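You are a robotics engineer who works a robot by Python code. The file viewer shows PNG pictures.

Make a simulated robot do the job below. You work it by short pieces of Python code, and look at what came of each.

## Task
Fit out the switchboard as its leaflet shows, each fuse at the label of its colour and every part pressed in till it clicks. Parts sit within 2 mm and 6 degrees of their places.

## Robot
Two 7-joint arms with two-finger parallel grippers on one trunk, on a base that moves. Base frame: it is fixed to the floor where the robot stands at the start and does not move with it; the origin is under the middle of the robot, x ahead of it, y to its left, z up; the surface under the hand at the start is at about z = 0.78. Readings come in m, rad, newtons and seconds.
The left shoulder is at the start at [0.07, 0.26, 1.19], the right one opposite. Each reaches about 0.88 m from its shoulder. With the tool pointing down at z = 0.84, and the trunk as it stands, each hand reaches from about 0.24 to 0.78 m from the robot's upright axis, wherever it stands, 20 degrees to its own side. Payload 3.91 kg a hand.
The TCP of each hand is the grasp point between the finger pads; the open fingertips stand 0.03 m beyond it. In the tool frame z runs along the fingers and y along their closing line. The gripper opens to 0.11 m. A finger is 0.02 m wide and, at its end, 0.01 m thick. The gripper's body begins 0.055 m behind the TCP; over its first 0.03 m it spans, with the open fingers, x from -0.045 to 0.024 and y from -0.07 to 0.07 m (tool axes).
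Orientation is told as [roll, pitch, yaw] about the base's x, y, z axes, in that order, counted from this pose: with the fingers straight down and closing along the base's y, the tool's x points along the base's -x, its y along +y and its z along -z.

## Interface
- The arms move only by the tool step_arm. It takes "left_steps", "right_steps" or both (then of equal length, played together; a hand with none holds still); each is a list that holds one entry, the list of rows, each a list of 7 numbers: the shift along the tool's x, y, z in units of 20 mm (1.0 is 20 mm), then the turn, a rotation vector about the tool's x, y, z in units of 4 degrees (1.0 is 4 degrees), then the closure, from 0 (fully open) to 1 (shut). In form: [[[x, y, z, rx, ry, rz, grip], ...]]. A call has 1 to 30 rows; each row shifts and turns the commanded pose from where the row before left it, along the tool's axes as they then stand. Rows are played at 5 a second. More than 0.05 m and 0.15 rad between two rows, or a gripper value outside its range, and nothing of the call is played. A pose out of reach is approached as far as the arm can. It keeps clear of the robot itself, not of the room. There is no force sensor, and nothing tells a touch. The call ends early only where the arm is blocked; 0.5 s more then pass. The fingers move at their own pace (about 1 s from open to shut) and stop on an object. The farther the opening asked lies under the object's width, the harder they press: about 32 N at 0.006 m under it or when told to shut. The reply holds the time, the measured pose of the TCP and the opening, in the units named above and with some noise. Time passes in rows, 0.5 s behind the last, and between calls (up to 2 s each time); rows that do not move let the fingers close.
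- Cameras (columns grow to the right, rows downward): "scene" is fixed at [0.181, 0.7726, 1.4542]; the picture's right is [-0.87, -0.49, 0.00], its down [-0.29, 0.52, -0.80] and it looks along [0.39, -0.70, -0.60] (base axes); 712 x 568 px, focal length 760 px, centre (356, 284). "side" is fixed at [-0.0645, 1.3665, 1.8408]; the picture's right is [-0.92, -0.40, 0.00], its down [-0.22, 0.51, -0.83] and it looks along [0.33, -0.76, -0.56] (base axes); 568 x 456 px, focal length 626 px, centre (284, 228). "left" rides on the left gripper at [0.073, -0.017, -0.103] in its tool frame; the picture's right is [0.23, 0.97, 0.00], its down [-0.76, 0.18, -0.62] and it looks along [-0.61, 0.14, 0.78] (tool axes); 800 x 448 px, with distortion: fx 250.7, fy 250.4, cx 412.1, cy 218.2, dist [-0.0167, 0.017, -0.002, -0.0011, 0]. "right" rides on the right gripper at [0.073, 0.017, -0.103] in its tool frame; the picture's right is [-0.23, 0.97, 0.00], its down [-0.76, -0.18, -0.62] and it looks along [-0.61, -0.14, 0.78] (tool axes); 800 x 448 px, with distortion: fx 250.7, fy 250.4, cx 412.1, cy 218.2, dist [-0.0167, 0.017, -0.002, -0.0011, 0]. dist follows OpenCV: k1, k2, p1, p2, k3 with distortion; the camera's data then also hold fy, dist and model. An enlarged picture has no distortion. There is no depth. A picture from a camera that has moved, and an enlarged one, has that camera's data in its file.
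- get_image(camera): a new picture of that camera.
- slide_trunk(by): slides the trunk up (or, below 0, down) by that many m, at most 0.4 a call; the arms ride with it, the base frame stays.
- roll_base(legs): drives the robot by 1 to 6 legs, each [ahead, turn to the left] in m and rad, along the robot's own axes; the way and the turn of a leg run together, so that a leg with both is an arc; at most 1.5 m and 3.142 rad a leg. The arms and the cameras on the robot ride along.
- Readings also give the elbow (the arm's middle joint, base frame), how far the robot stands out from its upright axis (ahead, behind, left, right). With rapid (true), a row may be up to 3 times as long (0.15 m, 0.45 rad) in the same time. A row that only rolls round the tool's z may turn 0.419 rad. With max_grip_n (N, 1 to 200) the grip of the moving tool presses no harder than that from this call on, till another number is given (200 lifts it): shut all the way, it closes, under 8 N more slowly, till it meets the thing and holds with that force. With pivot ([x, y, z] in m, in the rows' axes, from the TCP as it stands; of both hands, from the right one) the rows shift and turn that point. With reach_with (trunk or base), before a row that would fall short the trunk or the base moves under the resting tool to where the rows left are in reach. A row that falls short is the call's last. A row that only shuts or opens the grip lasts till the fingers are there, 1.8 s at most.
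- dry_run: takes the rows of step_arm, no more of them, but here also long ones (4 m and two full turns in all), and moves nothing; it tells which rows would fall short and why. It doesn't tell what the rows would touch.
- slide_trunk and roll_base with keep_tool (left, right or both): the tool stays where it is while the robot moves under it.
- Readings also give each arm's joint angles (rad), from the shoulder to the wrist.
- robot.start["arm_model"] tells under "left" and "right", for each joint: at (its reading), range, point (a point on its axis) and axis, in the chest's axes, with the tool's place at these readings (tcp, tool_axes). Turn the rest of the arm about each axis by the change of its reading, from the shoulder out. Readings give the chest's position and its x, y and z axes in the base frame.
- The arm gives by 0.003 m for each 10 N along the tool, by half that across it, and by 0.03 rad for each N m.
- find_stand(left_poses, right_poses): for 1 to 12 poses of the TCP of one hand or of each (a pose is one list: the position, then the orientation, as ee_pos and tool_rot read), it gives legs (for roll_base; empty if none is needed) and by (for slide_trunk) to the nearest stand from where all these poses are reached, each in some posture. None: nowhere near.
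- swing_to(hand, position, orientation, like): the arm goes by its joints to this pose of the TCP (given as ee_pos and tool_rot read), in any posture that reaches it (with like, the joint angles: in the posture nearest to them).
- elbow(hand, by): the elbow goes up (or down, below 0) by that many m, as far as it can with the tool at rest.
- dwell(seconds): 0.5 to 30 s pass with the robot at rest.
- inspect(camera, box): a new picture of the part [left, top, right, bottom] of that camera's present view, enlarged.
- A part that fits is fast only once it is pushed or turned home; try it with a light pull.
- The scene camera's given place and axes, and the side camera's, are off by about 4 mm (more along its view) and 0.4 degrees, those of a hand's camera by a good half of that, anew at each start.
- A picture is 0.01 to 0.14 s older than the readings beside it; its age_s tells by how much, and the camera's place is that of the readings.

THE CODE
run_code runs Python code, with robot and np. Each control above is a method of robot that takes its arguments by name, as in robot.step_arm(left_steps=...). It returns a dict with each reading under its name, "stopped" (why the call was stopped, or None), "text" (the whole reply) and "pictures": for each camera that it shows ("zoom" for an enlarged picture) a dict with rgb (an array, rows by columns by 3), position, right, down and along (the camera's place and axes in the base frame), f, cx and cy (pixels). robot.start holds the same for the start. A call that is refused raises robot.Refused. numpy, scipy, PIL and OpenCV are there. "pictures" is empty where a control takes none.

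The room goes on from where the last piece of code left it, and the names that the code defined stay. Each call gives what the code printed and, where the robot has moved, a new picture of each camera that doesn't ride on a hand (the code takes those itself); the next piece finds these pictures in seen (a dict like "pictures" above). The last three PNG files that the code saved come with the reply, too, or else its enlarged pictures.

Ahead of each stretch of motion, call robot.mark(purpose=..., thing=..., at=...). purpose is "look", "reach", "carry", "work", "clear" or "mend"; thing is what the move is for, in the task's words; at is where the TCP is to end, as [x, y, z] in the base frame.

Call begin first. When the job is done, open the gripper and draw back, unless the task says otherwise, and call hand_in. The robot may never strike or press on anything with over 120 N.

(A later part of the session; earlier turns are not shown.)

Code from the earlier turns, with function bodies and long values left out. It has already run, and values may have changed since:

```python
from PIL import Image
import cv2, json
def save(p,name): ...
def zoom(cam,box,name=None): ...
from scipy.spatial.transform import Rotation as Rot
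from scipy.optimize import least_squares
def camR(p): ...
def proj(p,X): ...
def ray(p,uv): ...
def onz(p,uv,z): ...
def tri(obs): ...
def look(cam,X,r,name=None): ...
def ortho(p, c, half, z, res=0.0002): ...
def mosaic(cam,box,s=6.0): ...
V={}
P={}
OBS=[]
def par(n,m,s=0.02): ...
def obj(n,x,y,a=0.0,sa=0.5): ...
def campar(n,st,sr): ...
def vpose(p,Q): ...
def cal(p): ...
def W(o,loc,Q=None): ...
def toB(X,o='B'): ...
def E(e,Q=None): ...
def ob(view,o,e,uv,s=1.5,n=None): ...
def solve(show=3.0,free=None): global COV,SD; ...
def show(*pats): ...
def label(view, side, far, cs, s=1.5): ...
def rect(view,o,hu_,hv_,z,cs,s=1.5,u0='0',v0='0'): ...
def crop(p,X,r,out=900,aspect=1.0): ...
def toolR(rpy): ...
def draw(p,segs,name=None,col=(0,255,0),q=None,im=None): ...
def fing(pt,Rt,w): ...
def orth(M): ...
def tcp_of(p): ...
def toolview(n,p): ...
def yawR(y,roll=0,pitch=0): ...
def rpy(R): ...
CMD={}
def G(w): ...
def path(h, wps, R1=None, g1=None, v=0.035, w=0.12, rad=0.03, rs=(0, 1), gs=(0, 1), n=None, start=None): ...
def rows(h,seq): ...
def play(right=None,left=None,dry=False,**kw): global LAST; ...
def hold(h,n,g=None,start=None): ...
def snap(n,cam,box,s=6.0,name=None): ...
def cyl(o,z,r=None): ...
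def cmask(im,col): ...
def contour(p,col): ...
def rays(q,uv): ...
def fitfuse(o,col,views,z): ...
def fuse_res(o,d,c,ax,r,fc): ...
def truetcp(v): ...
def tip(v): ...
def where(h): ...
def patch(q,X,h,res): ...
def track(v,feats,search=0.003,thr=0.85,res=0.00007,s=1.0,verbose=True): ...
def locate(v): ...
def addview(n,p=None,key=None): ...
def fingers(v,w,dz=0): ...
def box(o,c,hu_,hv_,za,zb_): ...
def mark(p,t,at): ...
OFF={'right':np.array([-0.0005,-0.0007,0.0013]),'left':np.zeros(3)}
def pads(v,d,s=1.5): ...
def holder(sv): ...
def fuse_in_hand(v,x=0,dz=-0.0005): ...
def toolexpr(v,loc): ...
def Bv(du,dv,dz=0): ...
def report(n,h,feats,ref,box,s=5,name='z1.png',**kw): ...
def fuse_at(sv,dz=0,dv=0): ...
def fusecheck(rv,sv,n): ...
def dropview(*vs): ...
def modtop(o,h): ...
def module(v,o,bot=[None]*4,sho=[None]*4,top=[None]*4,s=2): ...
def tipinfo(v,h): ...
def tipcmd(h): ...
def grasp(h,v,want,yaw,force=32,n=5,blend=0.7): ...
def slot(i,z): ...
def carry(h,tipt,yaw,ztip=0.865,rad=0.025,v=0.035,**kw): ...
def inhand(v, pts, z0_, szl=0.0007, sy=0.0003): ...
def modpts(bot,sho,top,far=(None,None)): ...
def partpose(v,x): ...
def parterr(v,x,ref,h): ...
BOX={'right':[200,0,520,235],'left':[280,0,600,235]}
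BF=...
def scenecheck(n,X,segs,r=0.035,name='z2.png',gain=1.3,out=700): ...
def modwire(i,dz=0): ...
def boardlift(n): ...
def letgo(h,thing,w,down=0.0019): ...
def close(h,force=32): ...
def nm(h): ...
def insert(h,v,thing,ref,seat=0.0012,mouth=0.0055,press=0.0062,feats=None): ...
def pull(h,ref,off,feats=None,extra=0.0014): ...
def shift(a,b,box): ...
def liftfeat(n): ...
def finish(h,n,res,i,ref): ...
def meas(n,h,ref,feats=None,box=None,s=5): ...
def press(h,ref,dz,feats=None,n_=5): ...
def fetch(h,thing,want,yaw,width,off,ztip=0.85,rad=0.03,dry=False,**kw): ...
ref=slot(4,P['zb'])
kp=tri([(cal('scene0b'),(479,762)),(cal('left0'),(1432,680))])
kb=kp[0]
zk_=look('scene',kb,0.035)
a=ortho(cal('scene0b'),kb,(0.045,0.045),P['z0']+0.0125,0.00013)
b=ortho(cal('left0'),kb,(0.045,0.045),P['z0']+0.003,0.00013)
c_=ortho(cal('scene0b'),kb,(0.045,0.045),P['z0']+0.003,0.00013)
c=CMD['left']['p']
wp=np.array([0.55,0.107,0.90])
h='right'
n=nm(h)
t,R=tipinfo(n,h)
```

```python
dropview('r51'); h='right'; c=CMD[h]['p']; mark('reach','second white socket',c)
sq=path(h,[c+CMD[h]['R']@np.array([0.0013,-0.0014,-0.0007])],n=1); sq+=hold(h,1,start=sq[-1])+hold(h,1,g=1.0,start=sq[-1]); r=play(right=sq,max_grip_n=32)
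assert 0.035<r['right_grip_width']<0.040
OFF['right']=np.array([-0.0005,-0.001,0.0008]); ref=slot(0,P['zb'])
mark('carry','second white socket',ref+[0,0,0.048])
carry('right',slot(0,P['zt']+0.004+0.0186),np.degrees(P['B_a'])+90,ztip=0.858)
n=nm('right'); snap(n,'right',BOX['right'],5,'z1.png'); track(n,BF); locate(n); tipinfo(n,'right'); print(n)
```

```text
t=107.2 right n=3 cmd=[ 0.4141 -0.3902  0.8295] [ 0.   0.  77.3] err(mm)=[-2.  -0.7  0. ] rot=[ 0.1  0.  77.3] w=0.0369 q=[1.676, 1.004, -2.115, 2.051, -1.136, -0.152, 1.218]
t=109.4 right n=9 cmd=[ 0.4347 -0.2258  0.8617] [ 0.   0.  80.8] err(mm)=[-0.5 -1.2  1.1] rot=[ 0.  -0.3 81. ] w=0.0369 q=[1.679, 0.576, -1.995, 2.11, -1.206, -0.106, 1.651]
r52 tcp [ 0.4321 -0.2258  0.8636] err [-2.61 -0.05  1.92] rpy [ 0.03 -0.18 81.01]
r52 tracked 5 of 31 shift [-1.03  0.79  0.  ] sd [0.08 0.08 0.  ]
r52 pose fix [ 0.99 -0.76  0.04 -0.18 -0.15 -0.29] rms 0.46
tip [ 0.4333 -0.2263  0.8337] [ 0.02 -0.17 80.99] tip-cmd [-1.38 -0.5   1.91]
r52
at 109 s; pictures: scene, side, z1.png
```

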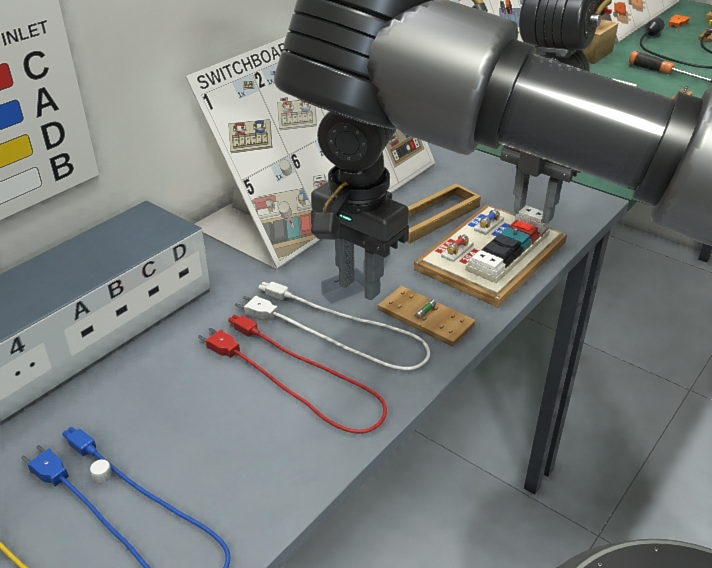

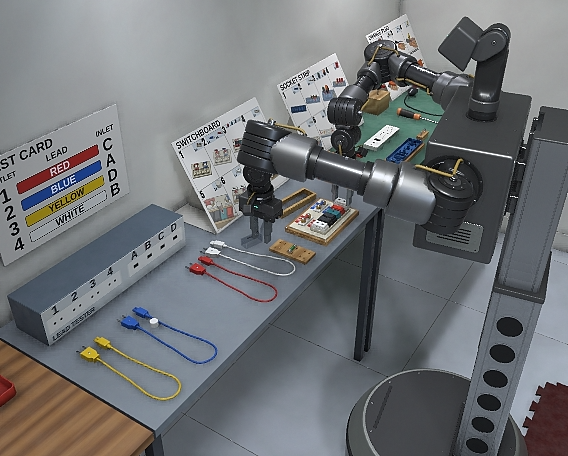

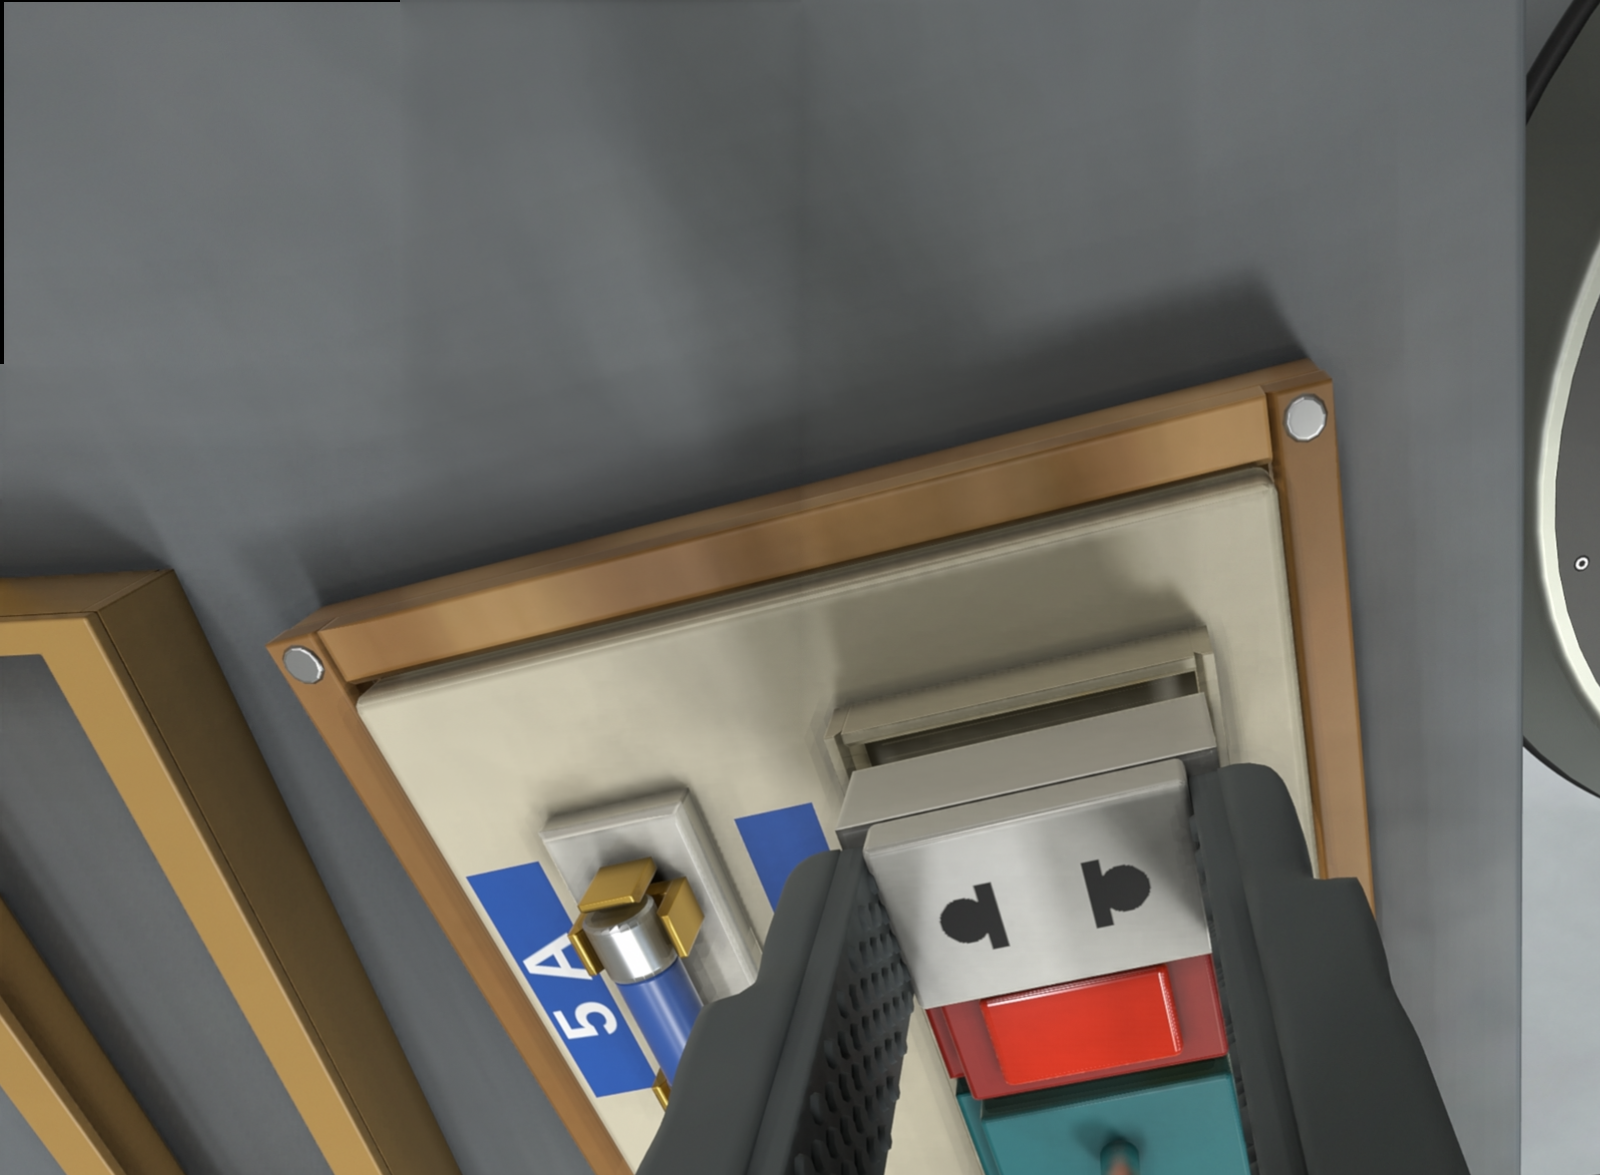

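```python
BF+=[('B',f'({a})*(tu-0.001),-tv+0.001,zt','r35',0.0025) for a in(1,-1)]
for uv in((1255,250),(270,512)):
    x=toB(onz(cal('r35'),uv,P['zb']))-[0,0,0]; BF.append(('B',f'{x[0]:.5f},{x[1]:.5f},zb','r35',0.002))
track('r52',BF); locate('r52')
IH=inhand('r52',modpts([(853,771),(1203,692)],[(836,830),(1216,747)],[(865,853),(1187,783)],[(925,1010),None]),P['fz']+0.0186)
n,res=insert('right','r52','second white socket',ref,seat=0.001,mouth=0.006)
finish('right',n,res,0,ref)
```

```text
r52 tracked 8 of 35 shift [-0.09 -0.07  0.  ] sd [0.13 0.16 0.  ]
r52 pose fix [ 1.24 -0.53 -0.36 -0.25 -0.21 -0.39] rms 0.78
in hand: xyz [ 0.06 -0.01 48.8 ] rot deg [ 0.38  0.34 -0.16] rms px 0.9
part-place (u,v,z mm) [-0.73  0.61 14.17] rpy [-0.37  0.17  0.34]
t=110.5 right n=4 cmd=[ 0.4352 -0.2264  0.8535] [ 0.   0.  80.8] err(mm)=[-0.6 -1.3  0.6] rot=[ 0.  -0.3 81. ] w=0.0369 q=[1.66, 0.578, -2.0, 2.094, -1.197, -0.122, 1.634]
r53 tcp [ 0.4338 -0.2273  0.8541] err [-1.4  -0.94  0.57] rpy [-0.01 -0.16 81.11]
r53 tracked 8 of 35 shift [-0.8  -0.33  0.  ] sd [0.27 0.18 0.  ]
r53 pose fix [ 0.52  0.21  0.66 -0.28  0.13 -2.01] rms 0.88
  tip-cmd [-0.63 -0.45  1.19]
part-place (u,v,z mm) [ 0.41 -0.01  5.67] rpy [-0.38  0.2   0.35]
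t=111.7 right n=5 cmd=[ 0.4352 -0.2264  0.8427] [ 0.   0.  80.8] err(mm)=[-0.2  0.3  7.2] rot=[ 0.  -0.2 81. ] w=0.0369 q=[1.667, 0.571, -2.019, 2.089, -1.182, -0.122, 1.634]
r54 tcp [ 0.434  -0.2275  0.8494] err [-1.27 -1.15  6.7 ] rpy [-0.05  0.04 81.02]
r54 tracked 5 of 35 shift [-0.47 -1.05  0.  ] sd [0.32 0.13 0.  ]
r54 pose fix [ 0.09  0.86  0.73 -0.15  0.04 -0.65] rms 1.11
  tip-cmd [-0.92 -0.1   7.39]
part-place (u,v,z mm) [0.09 0.22 1.  ] rpy [-0.43  0.39  0.34]
panel rise (mm): [('hu-lo,-hv,zb', -0.2), ('hu-pu,-hv+pv,zb+0.002', -0.0)]
t=112.8 right n=3 cmd=[ 0.4352 -0.2264  0.8515] [ 0.   0.  80.8] err(mm)=[-1.1 -1.1  0.1] rot=[-0.1  0.1 81. ] w=0.0369 q=[1.672, 0.569, -2.016, 2.094, -1.19, -0.115, 1.641]
r55 tcp [ 0.434  -0.2272  0.8527] err [-1.28 -0.78  1.2 ] rpy [ 0.05  0.18 81.01]
r55 tracked 3 of 35 shift [1.46 0.46 0.  ] sd [0.25 0.03 0.  ]
r55 pose fix [-0.66 -0.03 -1.15  0.04  0.32  0.  ] rms 0.67
  tip-cmd [-1.75 -0.68  0.  ]
part-place (u,v,z mm) [-0.68 -0.53  2.41] rpy [-0.31  0.52  0.36]
panel rise (mm): [('hu-lo,-hv,zb', 2.0), ('hu-pu,-hv+pv,zb+0.002', 2.0)]
at 113 s; pictures: scene, side, z1.png
```

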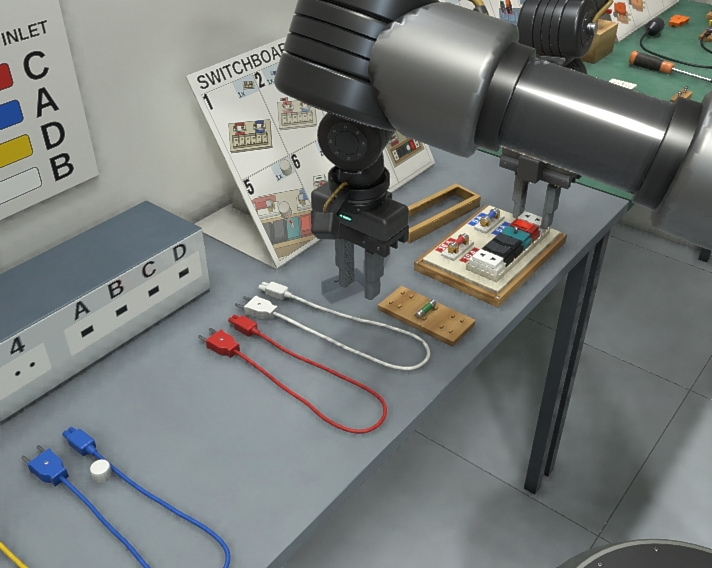

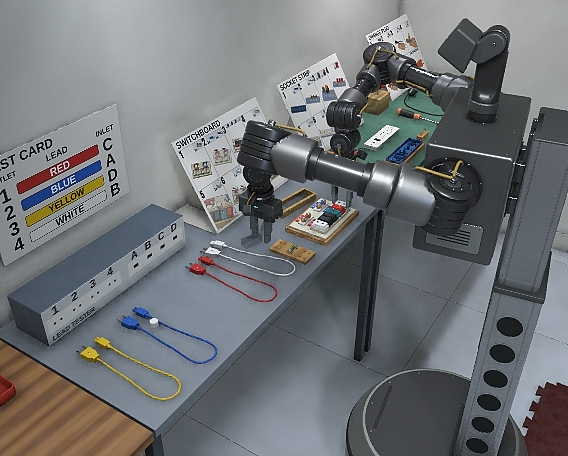

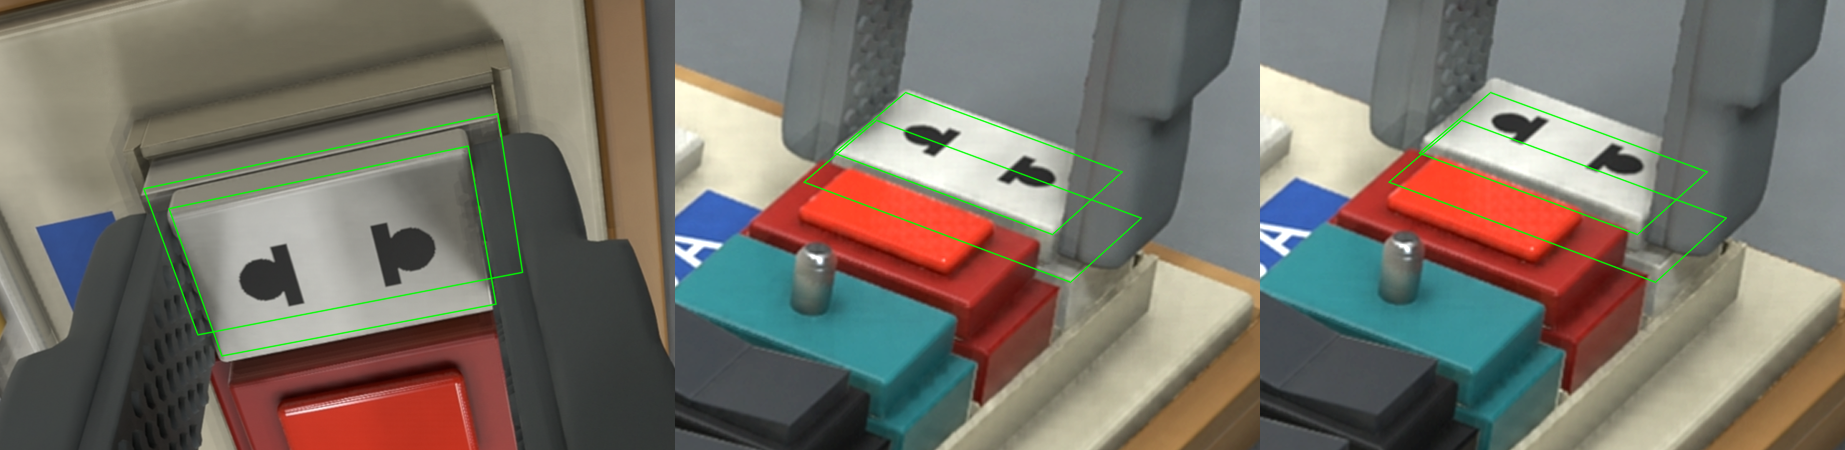

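```python
dropview('r53','r54')
letgo('right','second white socket',0.0435,down=0.0024)
fetch('right','frame',W('F',[0,0,P['z0']+0.0075]),np.degrees(P['F_a'])+90,0.067,(0,-0.0004,0.0008),ztip=0.852,gs=(0.15,0.6))
n=nm('right'); snap(n,'right',[250,0,560,250],5,'z1.png'); print(n); t,R=tipinfo(n,'right'); print('frame bottom centre in tool',1000*(W('F',[0,0,P['z0']])-t)@R)
```

```text
t=113.7 right n=3 cmd=[ 0.4352 -0.2264  0.8491] [ 0.   0.  80.8] err(mm)=[-1.3 -2.   2.4] rot=[-0.1  0.1 81. ] w=0.0437 q=[1.67, 0.571, -2.016, 2.093, -1.189, -0.117, 1.637]
t=116.1 right n=9 cmd=[ 0.5958 -0.2227  0.8175] [ 0.  0. 71.] err(mm)=[0.3 0.4 0.3] rot=[ 0.3  0.1 71. ] w=0.0668 q=[1.602, 0.349, -2.066, 1.312, -1.11, 0.152, 1.321]
r56 tcp [ 0.5954 -0.2221  0.8197] err [-0.45  0.59  2.17] rpy [ 0.37  0.25 71.14]
r56
tip [ 0.5954 -0.222   0.7897] [ 0.37  0.25 71.14] tip-cmd [-0.4   0.7   2.13]
frame bottom centre in tool [ 0.868  -0.7936  8.824 ]
at 116 s; pictures: scene, side, z1.png
```

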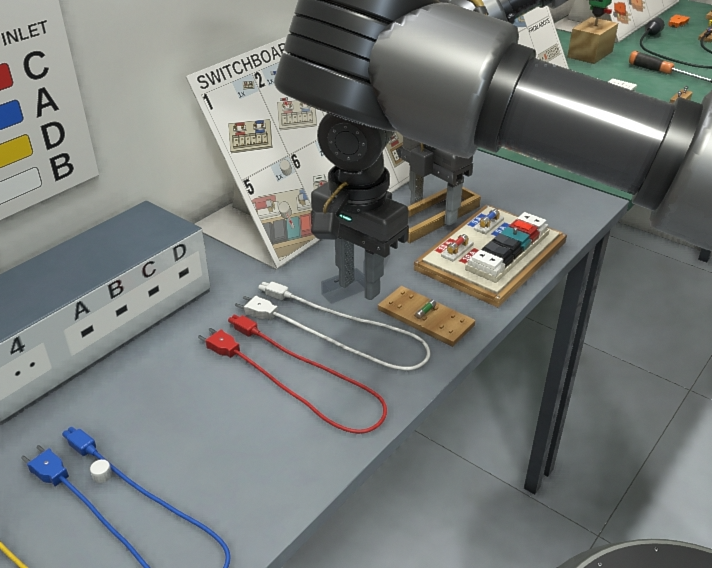

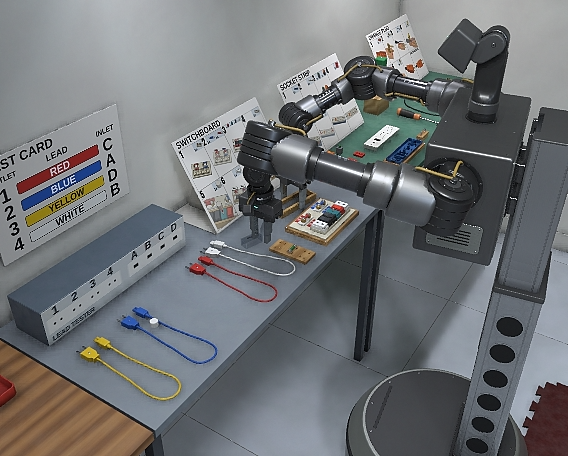

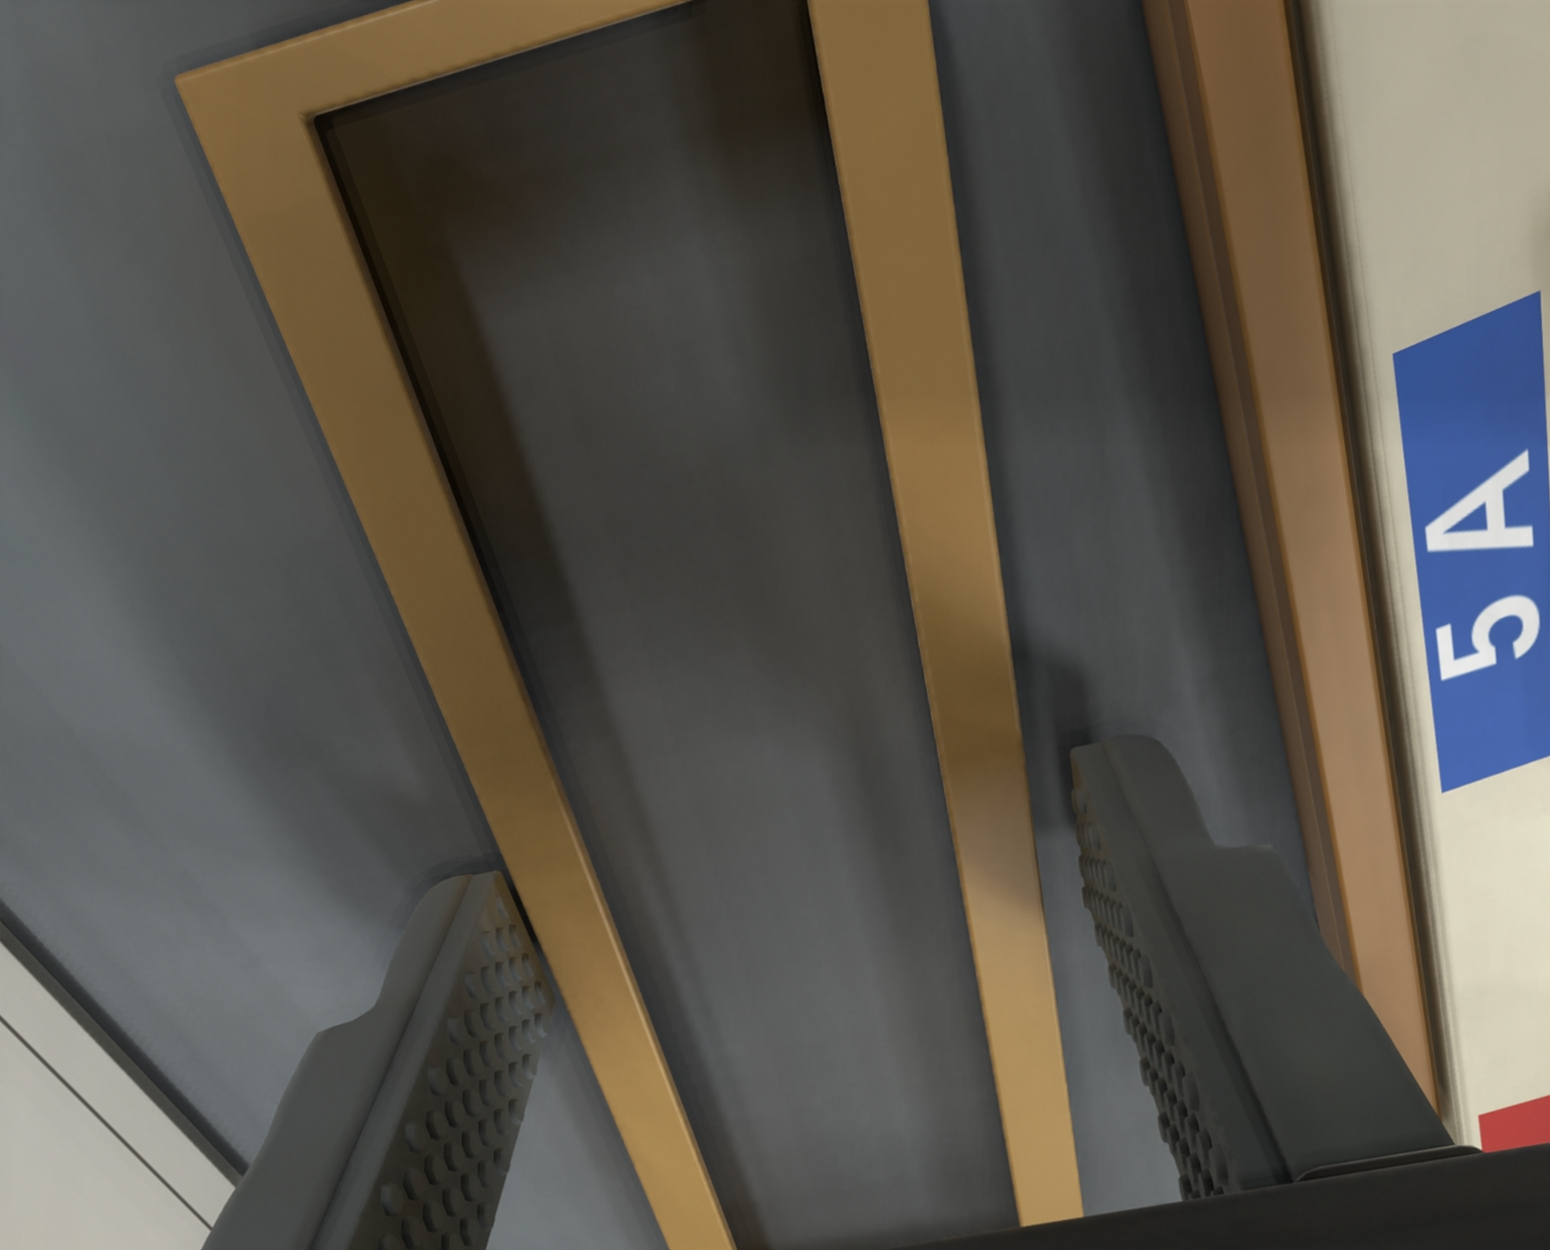

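```python
r=close('right',40); assert 0.054<r['right_grip_width']<0.058
h='right'; ref=W('B',[0,0,P['zb']]); OFF[h]=np.array([-0.0007,-0.0006,0.001]); R1=yawR(np.degrees(P['B_a'])+90-0.15); c=CMD[h]['p']
tgt=ref+Bv(0,0.0005,0.020+0.0083+P['fz'])-OFF[h]; z=0.862+P['fz']
sq=path(h,[[c[0],c[1],z],[tgt[0],tgt[1],z],tgt+[0,0,0.016]],R1,rad=0.025,v=0.03,rs=(0.15,0.8)); sq+=path(h,[tgt],n=3,start=sq[-1])
print([(1000*(toB(s['p'])-toB(ref)-[0,0,P['fz']+0.0083])).round(0) for s in sq])
mark('carry','frame',ref+[0,0,0.038]); play(right=sq)
n=nm(h); snap(n,h,[180,0,520,250],5,'z1.png'); track(n,BF); locate(n); tipinfo(n,h); print(n)
```

```text
t=117.2 right n=1 cmd=[ 0.5958 -0.2227  0.8175] [ 0.  0. 71.] err(mm)=[ 0.1 -0.1  0.2] rot=[ 0.1  0.1 71. ] w=0.0562 q=[1.602, 0.354, -2.065, 1.318, -1.107, 0.147, 1.321]
[array([159., -36., -12.]), array([159., -36.,  12.]), array([157., -36.,  40.]), array([134., -30.,  53.]), array([106., -24.,  53.]), array([ 77., -17.,  53.]), array([ 49., -10.,  53.]), array([21., -4., 53.]), array([ 1.,  1., 44.]), array([ 1.,  1., 35.]), array([ 1.,  1., 30.]), array([ 1.,  1., 24.]), array([ 1.,  1., 19.])]
t=120.2 right n=13 cmd=[ 0.4456 -0.1604  0.8575] [ 0.   0.  80.7] err(mm)=[-0.9 -1.6  0.6] rot=[ 0.  -0.1 80.4] w=0.0562 q=[1.649, 0.394, -1.96, 2.012, -1.215, -0.084, 1.754]
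r57 tcp [ 0.4445 -0.1605  0.8587] err [-1.02 -0.04  1.18] rpy [ 0.01  0.03 80.46]
r57 tracked 8 of 35 shift [0.39 0.18 0.  ] sd [0.18 0.21 0.  ]
r57 pose fix [-0.69 -0.14  0.5  -1.03 -0.22 -0.28] rms 1.53
tip [ 0.4441 -0.1605  0.8292] [-0.01  0.09 80.44] tip-cmd [-1.48 -0.02  1.63]
r57
at 120 s; pictures: scene, side, z1.png
```

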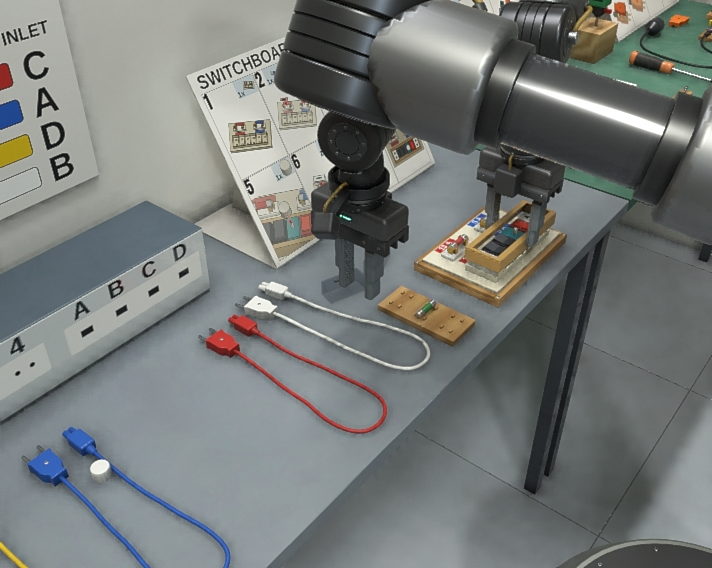

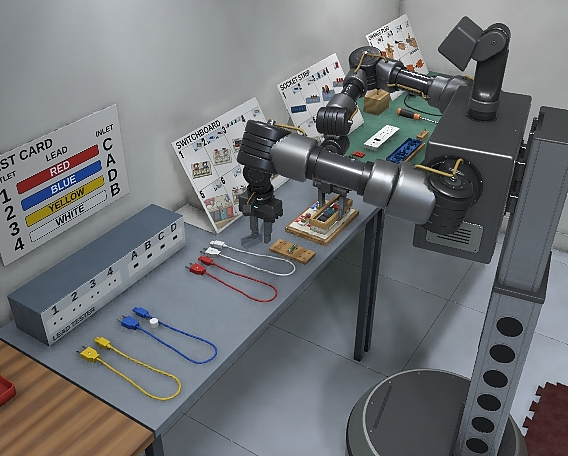

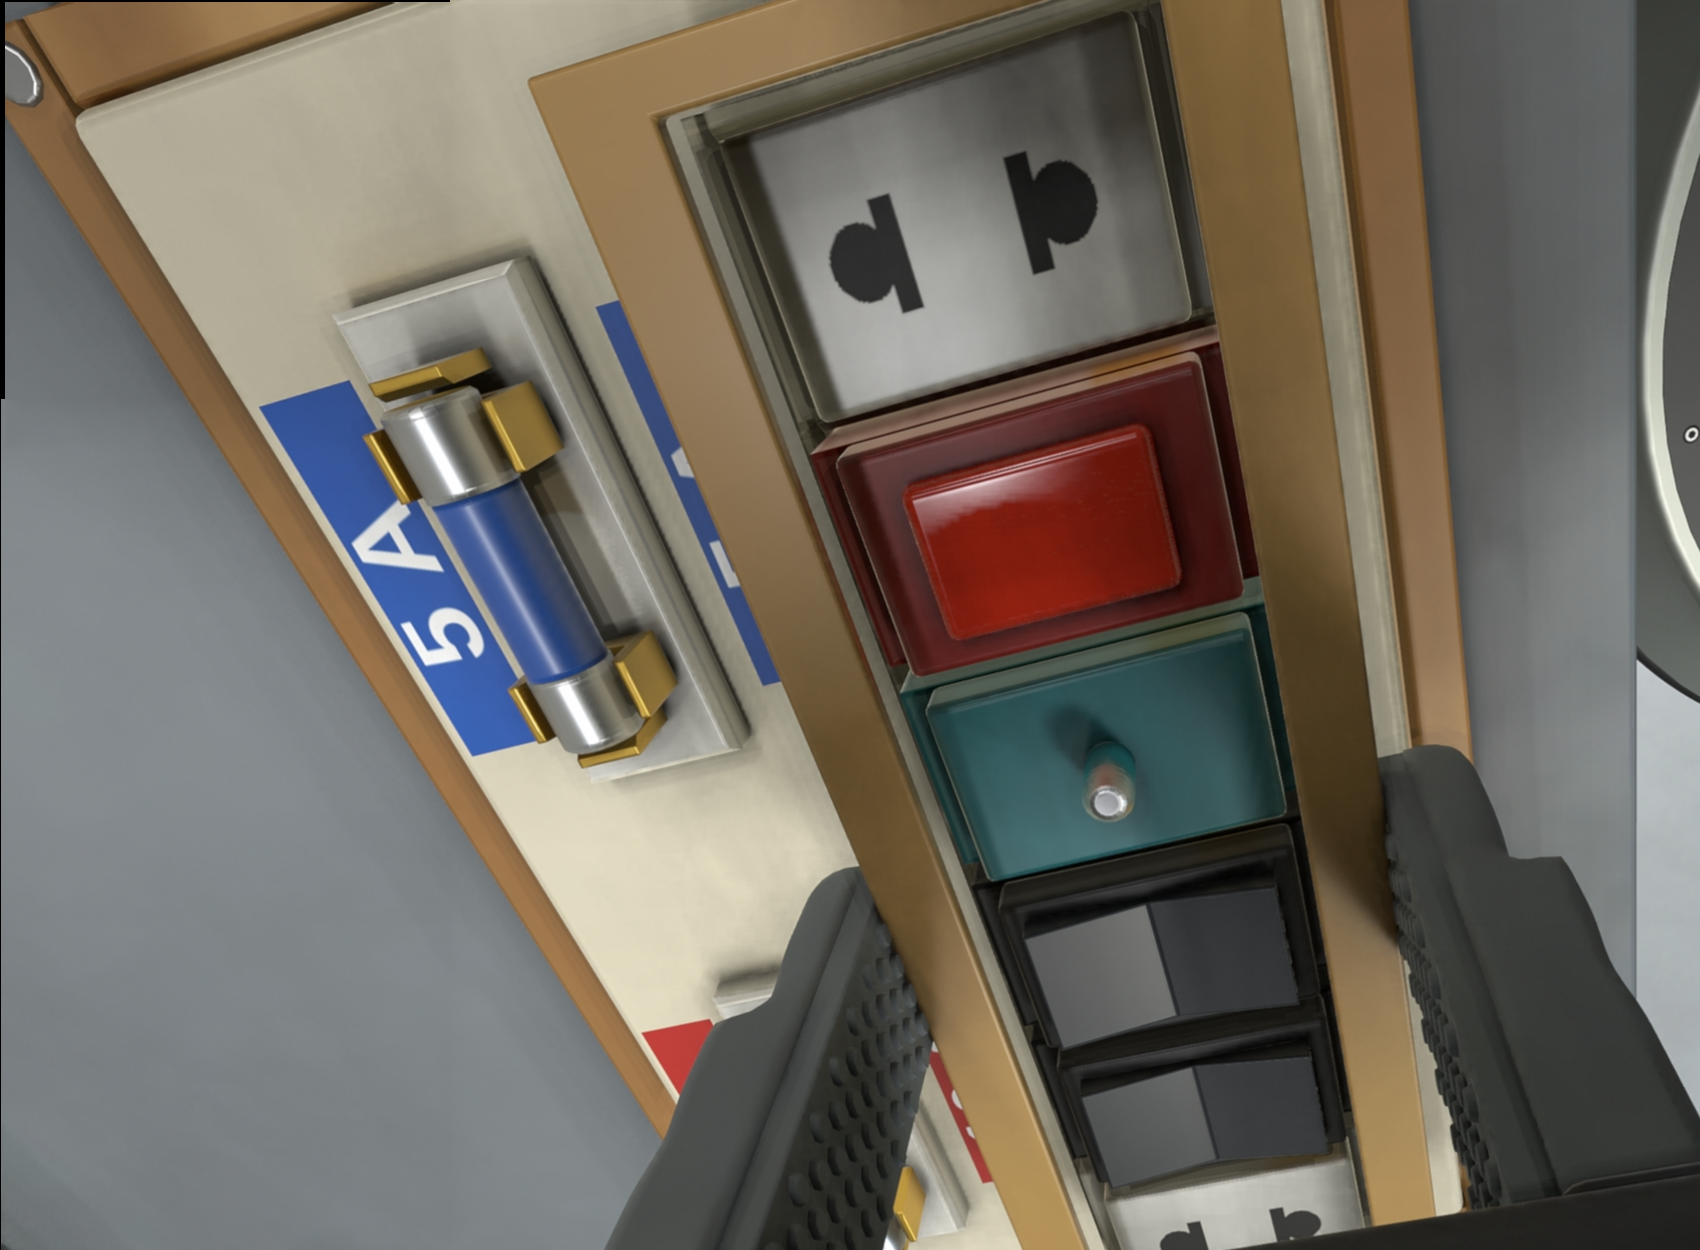

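```python
v='r57'
OBS[:]=[o for o in OBS if o['v']!=v]
label(v,-1,1,[(472,756),(260,406),(349,380),None]); label(v,-1,-1,[(762,685),(596,306),None,None]); label(v,1,1,[None,(641,1032),(710,1019),None]); label(v,1,-1,[(983,1183),None,None,None])
ob(v,'B','d2u,-0.5*pit+d2v,zb+d2z+sph',(1107,803),1.5)
for i,cs in {0:[(825,425),None,(1134,8),(1192,318)],1:[(916,678),None,None,(1244,596)],2:[(992,882),None,None,(1286,816)]}.items(): rect(v,'B','mu2','mv2','zb+d2z+mh2',cs,3,'0',f'({i-2.5})*pit')
solve(4); show('d2.','s5.','r57_.*'); tipinfo(v,'right')
snap('s57','scene',[440,185,570,300],6); c=crop('s57',ref+[0,0,0.02],0.07,1000,1.25); addview('s57c',c,'s57'); save(c,'z1.png')
```

```text
{'l1': 1.3, 'l1_t': 1.9, 'l40': 2.2, 'l45': 1.5, 'l46': 0.5, 'left0': 1.7, 'lfA_t': 1.7, 'lfB_t': 2.2, 'r1': 2.4, 'r12': 0.3, 'r13': 0.5, 'r14': 0.5, 'r16': 1.9, 'r17': 0.5, 'r18': 1.8, 'r19': 0.3, 'r1_t': 1.3, 'r2': 5.1, 'r21': 1.6, 'r21_t': 2.2, 'r22': 0.2, 'r23': 0.9, 'r28': 1.4, 'r29': 0.8, 'r3': 1.9, 'r35': 0.8, 'r3_t': 1.7, 'r4': 0.2, 'r4_t': 1.2, 'r5': 0.6, 'r52': 1.0, 'r57': 2.1, 'r6': 0.3, 'r7': 1.8, 'r7_t': 0.8, 'r8': 0.5, 'r_h': 6.0, 'rfA_t': 1.3, 'rfB_t': 2.2, 'right0': 1.3, 's3c': 4.1, 's7c': 2.0, 'sc_h': 5.8, 'scene0': 2.8, 'scene0b': 2.2, 'side0': 1.4}
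s5u=0.07(0.12); s5v=0.16(0.10); s5z=1.40(0.32); d2u=0.07(0.13); d2v=0.10(0.15); d2z=1.08(0.34); r57_t0=-0.47(0.17); r57_r0=-0.00(0.05); r57_t1=-0.02(0.16); r57_r1=0.00(0.05); r57_t2=-0.13(0.24); r57_r2=0.02(0.04)
tip [ 0.4442 -0.1602  0.8286] [ 0.01  0.04 80.48] tip-cmd [-1.36  0.21  1.02]
at 120 s; pictures: z1.png
```

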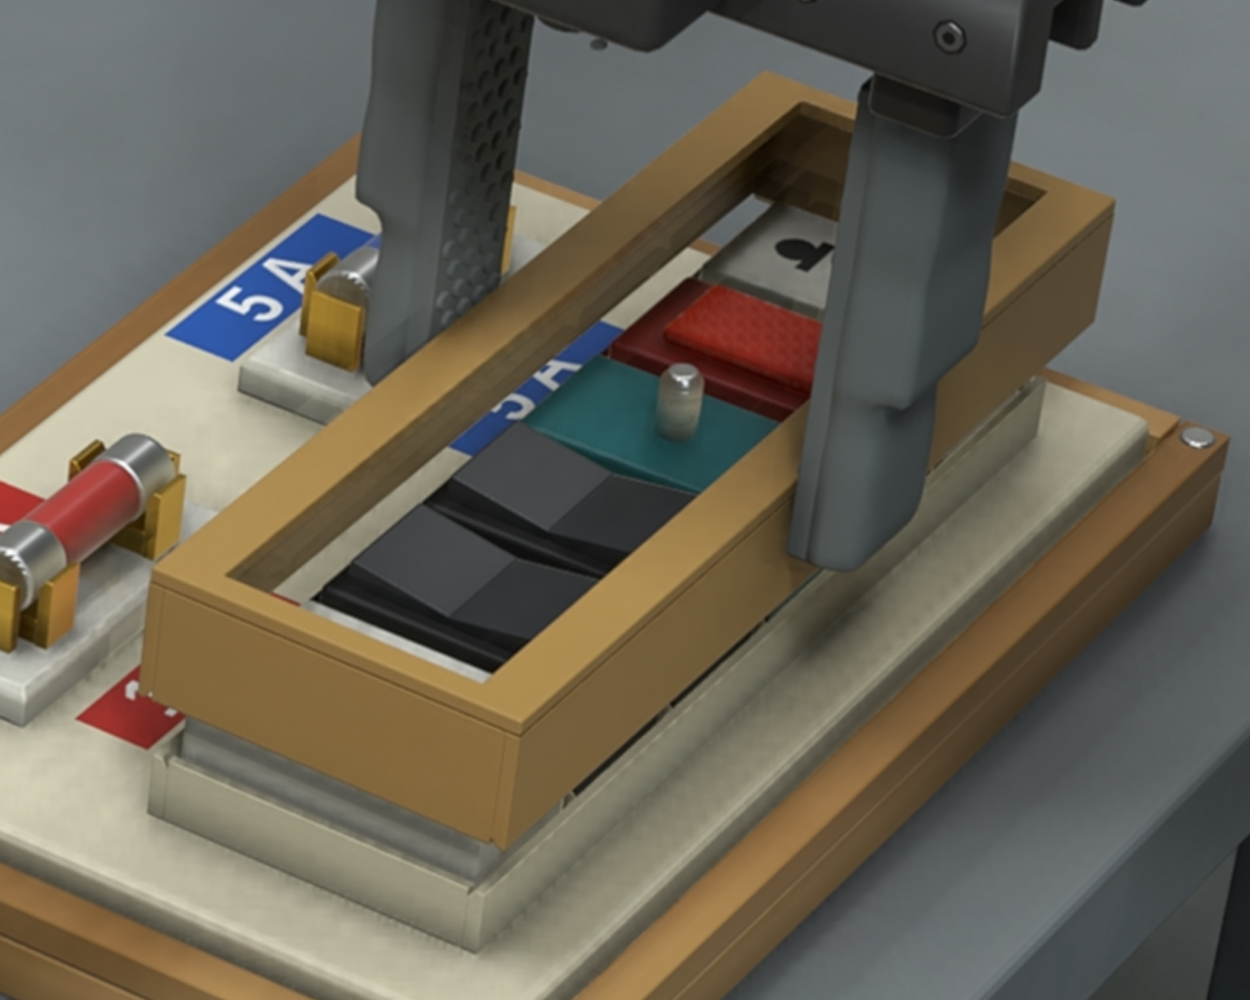

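```python
def edgepts(q,a,b,n=14,r=9,lo=0.0,hi=1.0):
    im=cv2.GaussianBlur(q['rgb'].astype(np.float32),(0,0),1.0); out=[]
    for s in np.linspace(lo,hi,n):
        X=a+(b-a)*s; uv=proj(q,X)[0]; t=proj(q,X+(b-a)*0.01)[0]-uv; t/=np.linalg.norm(t); nn=np.array([-t[1],t[0]])
        g=np.arange(-r,r+.01,0.25); k=np.arange(-5,6); pts=(uv+g[:,None,None]*nn+k[None,:,None]*t).astype(np.float32)
        if pts.min()<3 or pts[...,0].max()>im.shape[1]-3 or pts[...,1].max()>im.shape[0]-3: continue
        pr_=cv2.remap(im,pts[...,0],pts[...,1],cv2.INTER_LINEAR).mean(1); d=np.linalg.norm(pr_[4:]-pr_[:-4],axis=1); i=d.argmax()
        if d[i]>6: out.append((s,uv+g[i+2]*nn,nn))
    return out
fu,fv,fh,fiu,fiv=[P[k] for k in('fu','fv','fh','fiu','fiv')]
qs=cal('s57c'); qh=cal('r57')
bref=[('-tu,tv,zb',(477,951)),('tu,tv,zb',(147,812)),('-tu,-tv,zb',(1037,437)),('hu+lo+lh,-hv+lw,zb',(164,335)),('hu+lo+lh,-hv-lw,zb',(318,213)),('hu+lo-lh,-hv+lw,zb',(231,360)),('hu-lo+lh,hv+lw,zb',(77,719)),('hu-lo-lh,hv+lw,zb',(148,748)),('d2u,-0.5*pit+d2v,zb+d2z+sph',(684,370))]
dd=np.array([np.array(uv)-proj(qs,W('B',E(e)))[0] for e,uv in bref]); print(dd.round(1).tolist()); so=dd.mean(0)
sp_=[((fu,fv,fh),(152,571)),((fu,-fv,fh),(767,70)),((-fu,-fv,fh),(1116,201)),((-fu,fv,fh),(521,724)),((fu,fv,0),(139,695)),((-fu,fv,0),(507,849)),((-fu,-fv,0),(1096,321)),((fiu,fiv,fh),(226,575)),((-fiu,fiv,fh),(485,682)),((fiu,-fiv,fh),(800,101)),((-fiu,-fiv,fh),(1048,193))]
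def FX(x,loc): return W('B',Rot.from_rotvec(x[3:6]).apply(loc)+x[:3]+[0,0,P['zb']])
x=np.array([0,0,0.02,0,0,0.]); 
for it in range(3):
    eo=[]
    if it:
        for a,b,lo,hi in [((fu,-fv,fh),(fu,fv,fh),0.03,0.4),((-fu,-fv,fh),(-fu,fv,fh),0.06,0.4),((-fiu,-fiv,fh),(-fiu,fiv,fh),0.06,0.8),((fu,-fv,fh),(-fu,-fv,fh),0.03,0.3)]:
            a=np.array(a);b=np.array(b); eo+=[(a+(b-a)*s,uv,nn) for s,uv,nn in edgepts(qh,FX(x,a),FX(x,b),10,7,lo,hi)]
    def f(x):
        r=list(((proj(qs,FX(x,np.array([l for l,_ in sp_])))+so-np.array([u for _,u in sp_]))/2.5).ravel())
        r+=list((proj(qh,FX(x,np.array([(fu,-fv,fh),(fiu,-fiv,fh)])))-np.array([(528,79),(652,116)])).ravel()/2.5)
        r+=[(proj(qh,FX(x,l))[0]-uv)@nn/3 for l,uv,nn in eo]; return np.array(r)
    s=least_squares(f,x,x_scale=[1e-3]*3+[.01]*3,loss='soft_l1'); x=s.x; print((1000*x[:3]).round(2),np.degrees(x[3:]).round(2),len(eo),np.abs(s.fun).mean().round(2))
xf=x; t,R=truetcp('r57'); RB=Rot.from_euler('z',P['B_a']).as_matrix(); Rp=RB@Rot.from_rotvec(x[3:]).as_matrix()@yawR(90)
IH=np.r_[R.T@(FX(x,np.zeros(3))-t),Rot.from_matrix(R.T@Rp).as_rotvec()]; print(1000*IH[:3],np.degrees(IH[3:])); parterr('r57',IH,ref,'right')
rr=lambda a,b,z:np.array([[a,b,z],[a,-b,z],[-a,-b,z],[-a,b,z],[a,b,z]])
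im=draw('r57',[FX(x,np.linspace(p,q,2)) for L_ in(rr(fu,fv,fh),rr(fiu,fiv,fh)) for p,q in zip(L_,L_[1:])]); Image.fromarray(im[::2,::2]).save('z1.png')
```

```text
[[-0.5, -2.7], [-4.0, -2.1], [-1.8, 2.3], [-2.5, -1.7], [-2.4, -1.5], [-2.1, -2.8], [0.1, -1.6], [0.3, -2.6], [-0.6, -2.3]]
[-1.06 -0.37 20.31] [ 0.09 -0.25 -0.24] 0 0.71
[-0.78 -0.28 20.27] [ 0.1  -0.14 -0.22] 39 0.61
[-0.78 -0.26 20.27] [ 0.1  -0.14 -0.23] 40 0.63
[ 1.336   0.2022 37.9213] [ 0.1488 -0.1414 -0.0923]
part-place (u,v,z mm) [-0.99 -0.15 20.33] rpy [-0.14 -0.1  -0.23]
at 120 s; pictures: z1.png
```

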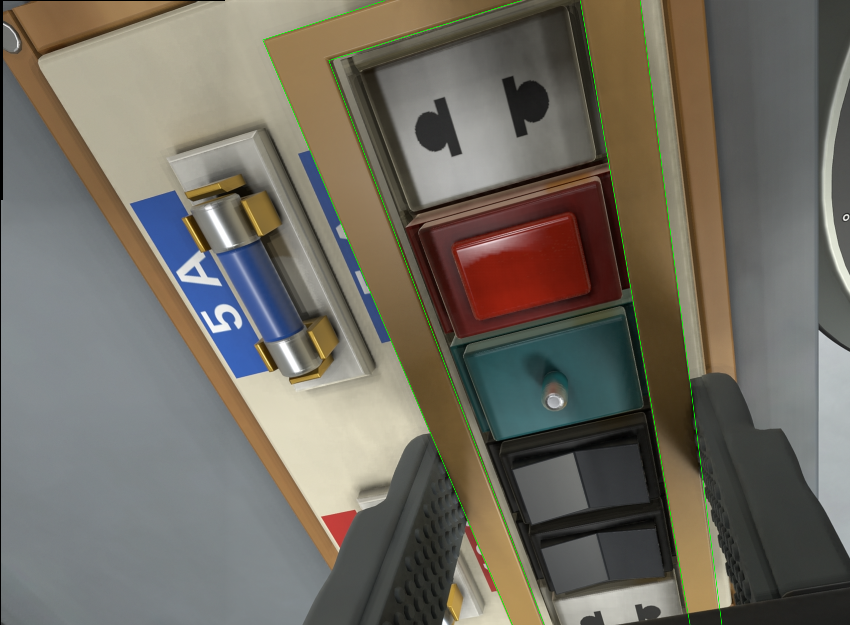

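```python
ref=W('B',[0,0,P['zb']]); h='right'; BOX['right']=[180,0,520,250]
BF3=[('B',f'hu+({f})*lo+({a})*lh,({s})*hv+({b})*lw,zb','r57',0.0025) for s,f,a,b in[(-1,1,1,1),(-1,1,1,-1),(1,1,1,-1)]]+[('B','hu+lo-lh,-hv-lw,zb','r57',0.0012),('B','hu+lo+0.002,-hv+0.008,zb','r57',0.004),('B','hu+lo+0.002,-hv-0.004,zb','r57',0.004)]+[('B',f'({a})*0.007,-2.5*pit,zb+d2z+mh2','r57',0.006) for a in(1,-1)]+[('B','d2u,-0.5*pit+d2v,zb+d2z+sph','r57',0.002),('B','hu-pu,-hv+pv,zb+0.003','r57',0.003),('B','hu-pu,-hv-pv,zb+0.003','r57',0.003)]+[('B',f'({a})*0.012,-1.5*pit+({b})*0.007,zb+0.0265','r57',0.003) for a,b in[(1,1),(-1,1),(1,-1),(-1,-1)]]
e,a=parterr('r57',IH,ref,h); c=CMD[h]['p']; d=Bv(-0.8*e[0],-0.8*e[1],0.0072-e[2]); mark('work','frame',c+d-[0,0,0.0072])
play(right=path(h,[c+d*[1,1,0.25],c+d],Rot.from_euler('z',np.radians(-a[2])).as_matrix()@CMD[h]['R'],n=5))
n=nm(h); e,off=meas(n,h,ref,BF3)
def framewire(dz=0): return box('B',(0,0),fu,fv,P['zb']+dz,P['zb']+dz+fh)
scenecheck('s'+n,ref+[0,0,0.012],framewire(),r=0.06,name='z1.png',out=800);
```

```text
part-place (u,v,z mm) [-0.78 -0.26 20.27] rpy [-0.14 -0.1  -0.23]
t=121.5 right n=5 cmd=[ 0.4462 -0.1603  0.8444] [ 0.   0.  80.9] err(mm)=[-1.7 -2.2  1.7] rot=[ 0.  -0.1 81. ] w=0.0562 q=[1.623, 0.393, -1.969, 1.99, -1.204, -0.106, 1.724]
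r58 tcp [ 0.4458 -0.1608  0.8461] err [-0.39 -0.51  1.67] rpy [-0.01  0.1  80.99]
r58 tracked 14 of 15 shift [ 0.91 -0.09  0.  ] sd [0.11 0.07 0.  ]
r58 pose fix [-0.74  0.13 -0.35  0.17  0.3   0.22] rms 0.34
  tip-cmd [-1.   -0.12  1.29]
part-place (u,v,z mm) [ 0.27 -0.33  7.47] rpy [-0.14 -0.05  0.29]
at 122 s; pictures: scene, side, z1.png
```

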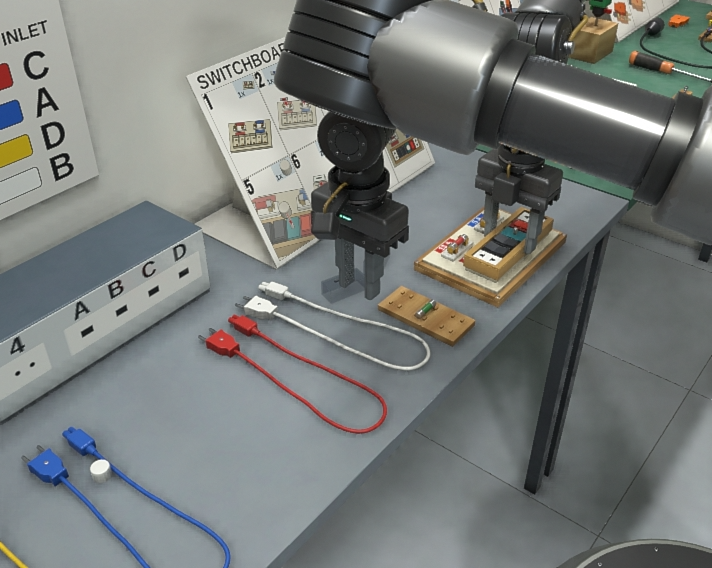

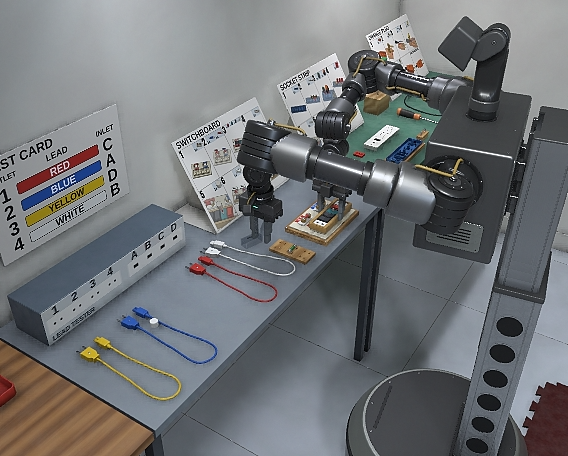

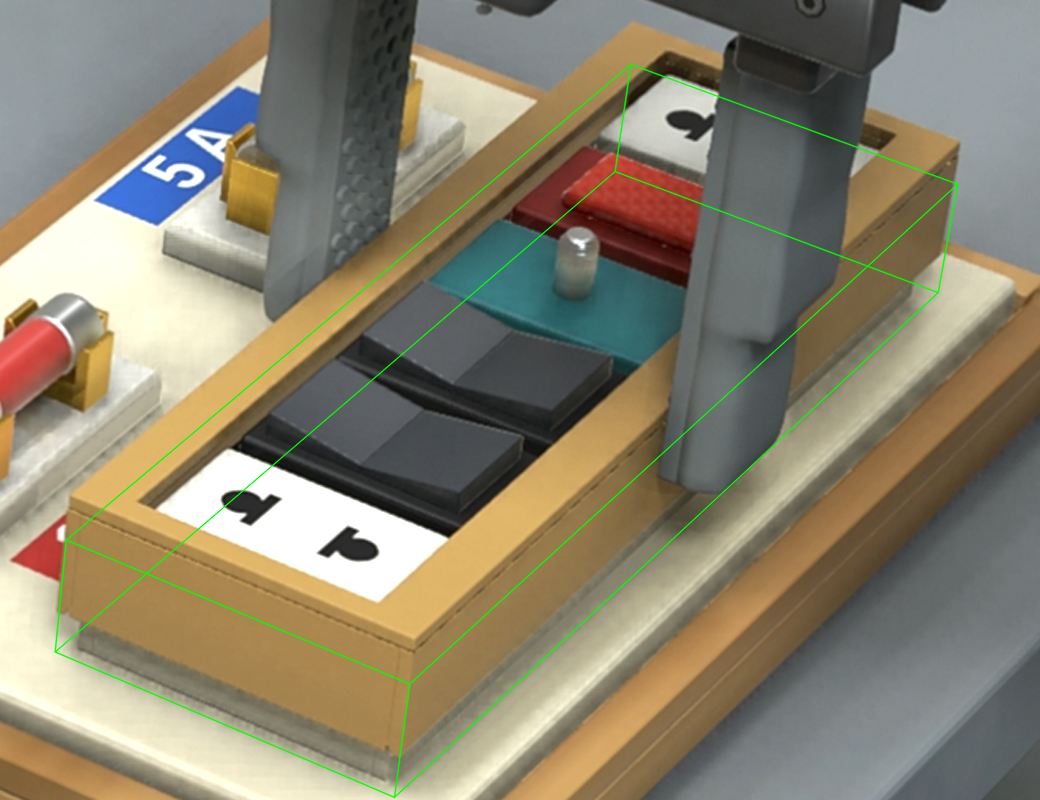

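```python
c=CMD[h]['p']; play(right=path(h,[c+Bv(-0.0001,0.0002,-0.0075-0.0065)],Rot.from_euler('z',np.radians(-0.15)).as_matrix()@CMD[h]['R'],n=6))
n=nm(h); e,off=meas(n,h,ref,BF3)
scenecheck('s'+n,ref+[0,0,0.012],framewire(),r=0.06,name='z1.png',out=800); boardlift('s'+n)
```

```text
t=122.9 right n=6 cmd=[ 0.4461 -0.1601  0.8304] [ 0.   0.  80.7] err(mm)=[-1.6 -2.3  8.2] rot=[ 0.1 -0.1 81. ] w=0.0562 q=[1.606, 0.389, -1.972, 1.972, -1.197, -0.117, 1.71]
r59 tcp [ 0.4454 -0.1605  0.8396] err [-0.69 -0.36  9.19] rpy [ 0.22  0.03 81.13]
r59 tracked 14 of 15 shift [ 0.77 -0.05  0.  ] sd [0.07 0.12 0.  ]
r59 pose fix [-0.61  0.15 -0.23 -0.29 -0.37 -1.42] rms 0.57
  tip-cmd [-1.28  0.09  8.94]
part-place (u,v,z mm) [-0.17  0.04  1.12] rpy [ 0.05 -0.1   0.35]
panel rise (mm): [('tu,tv,zb+0.004', -0.4)]
at 123 s; pictures: scene, side, z1.png
```

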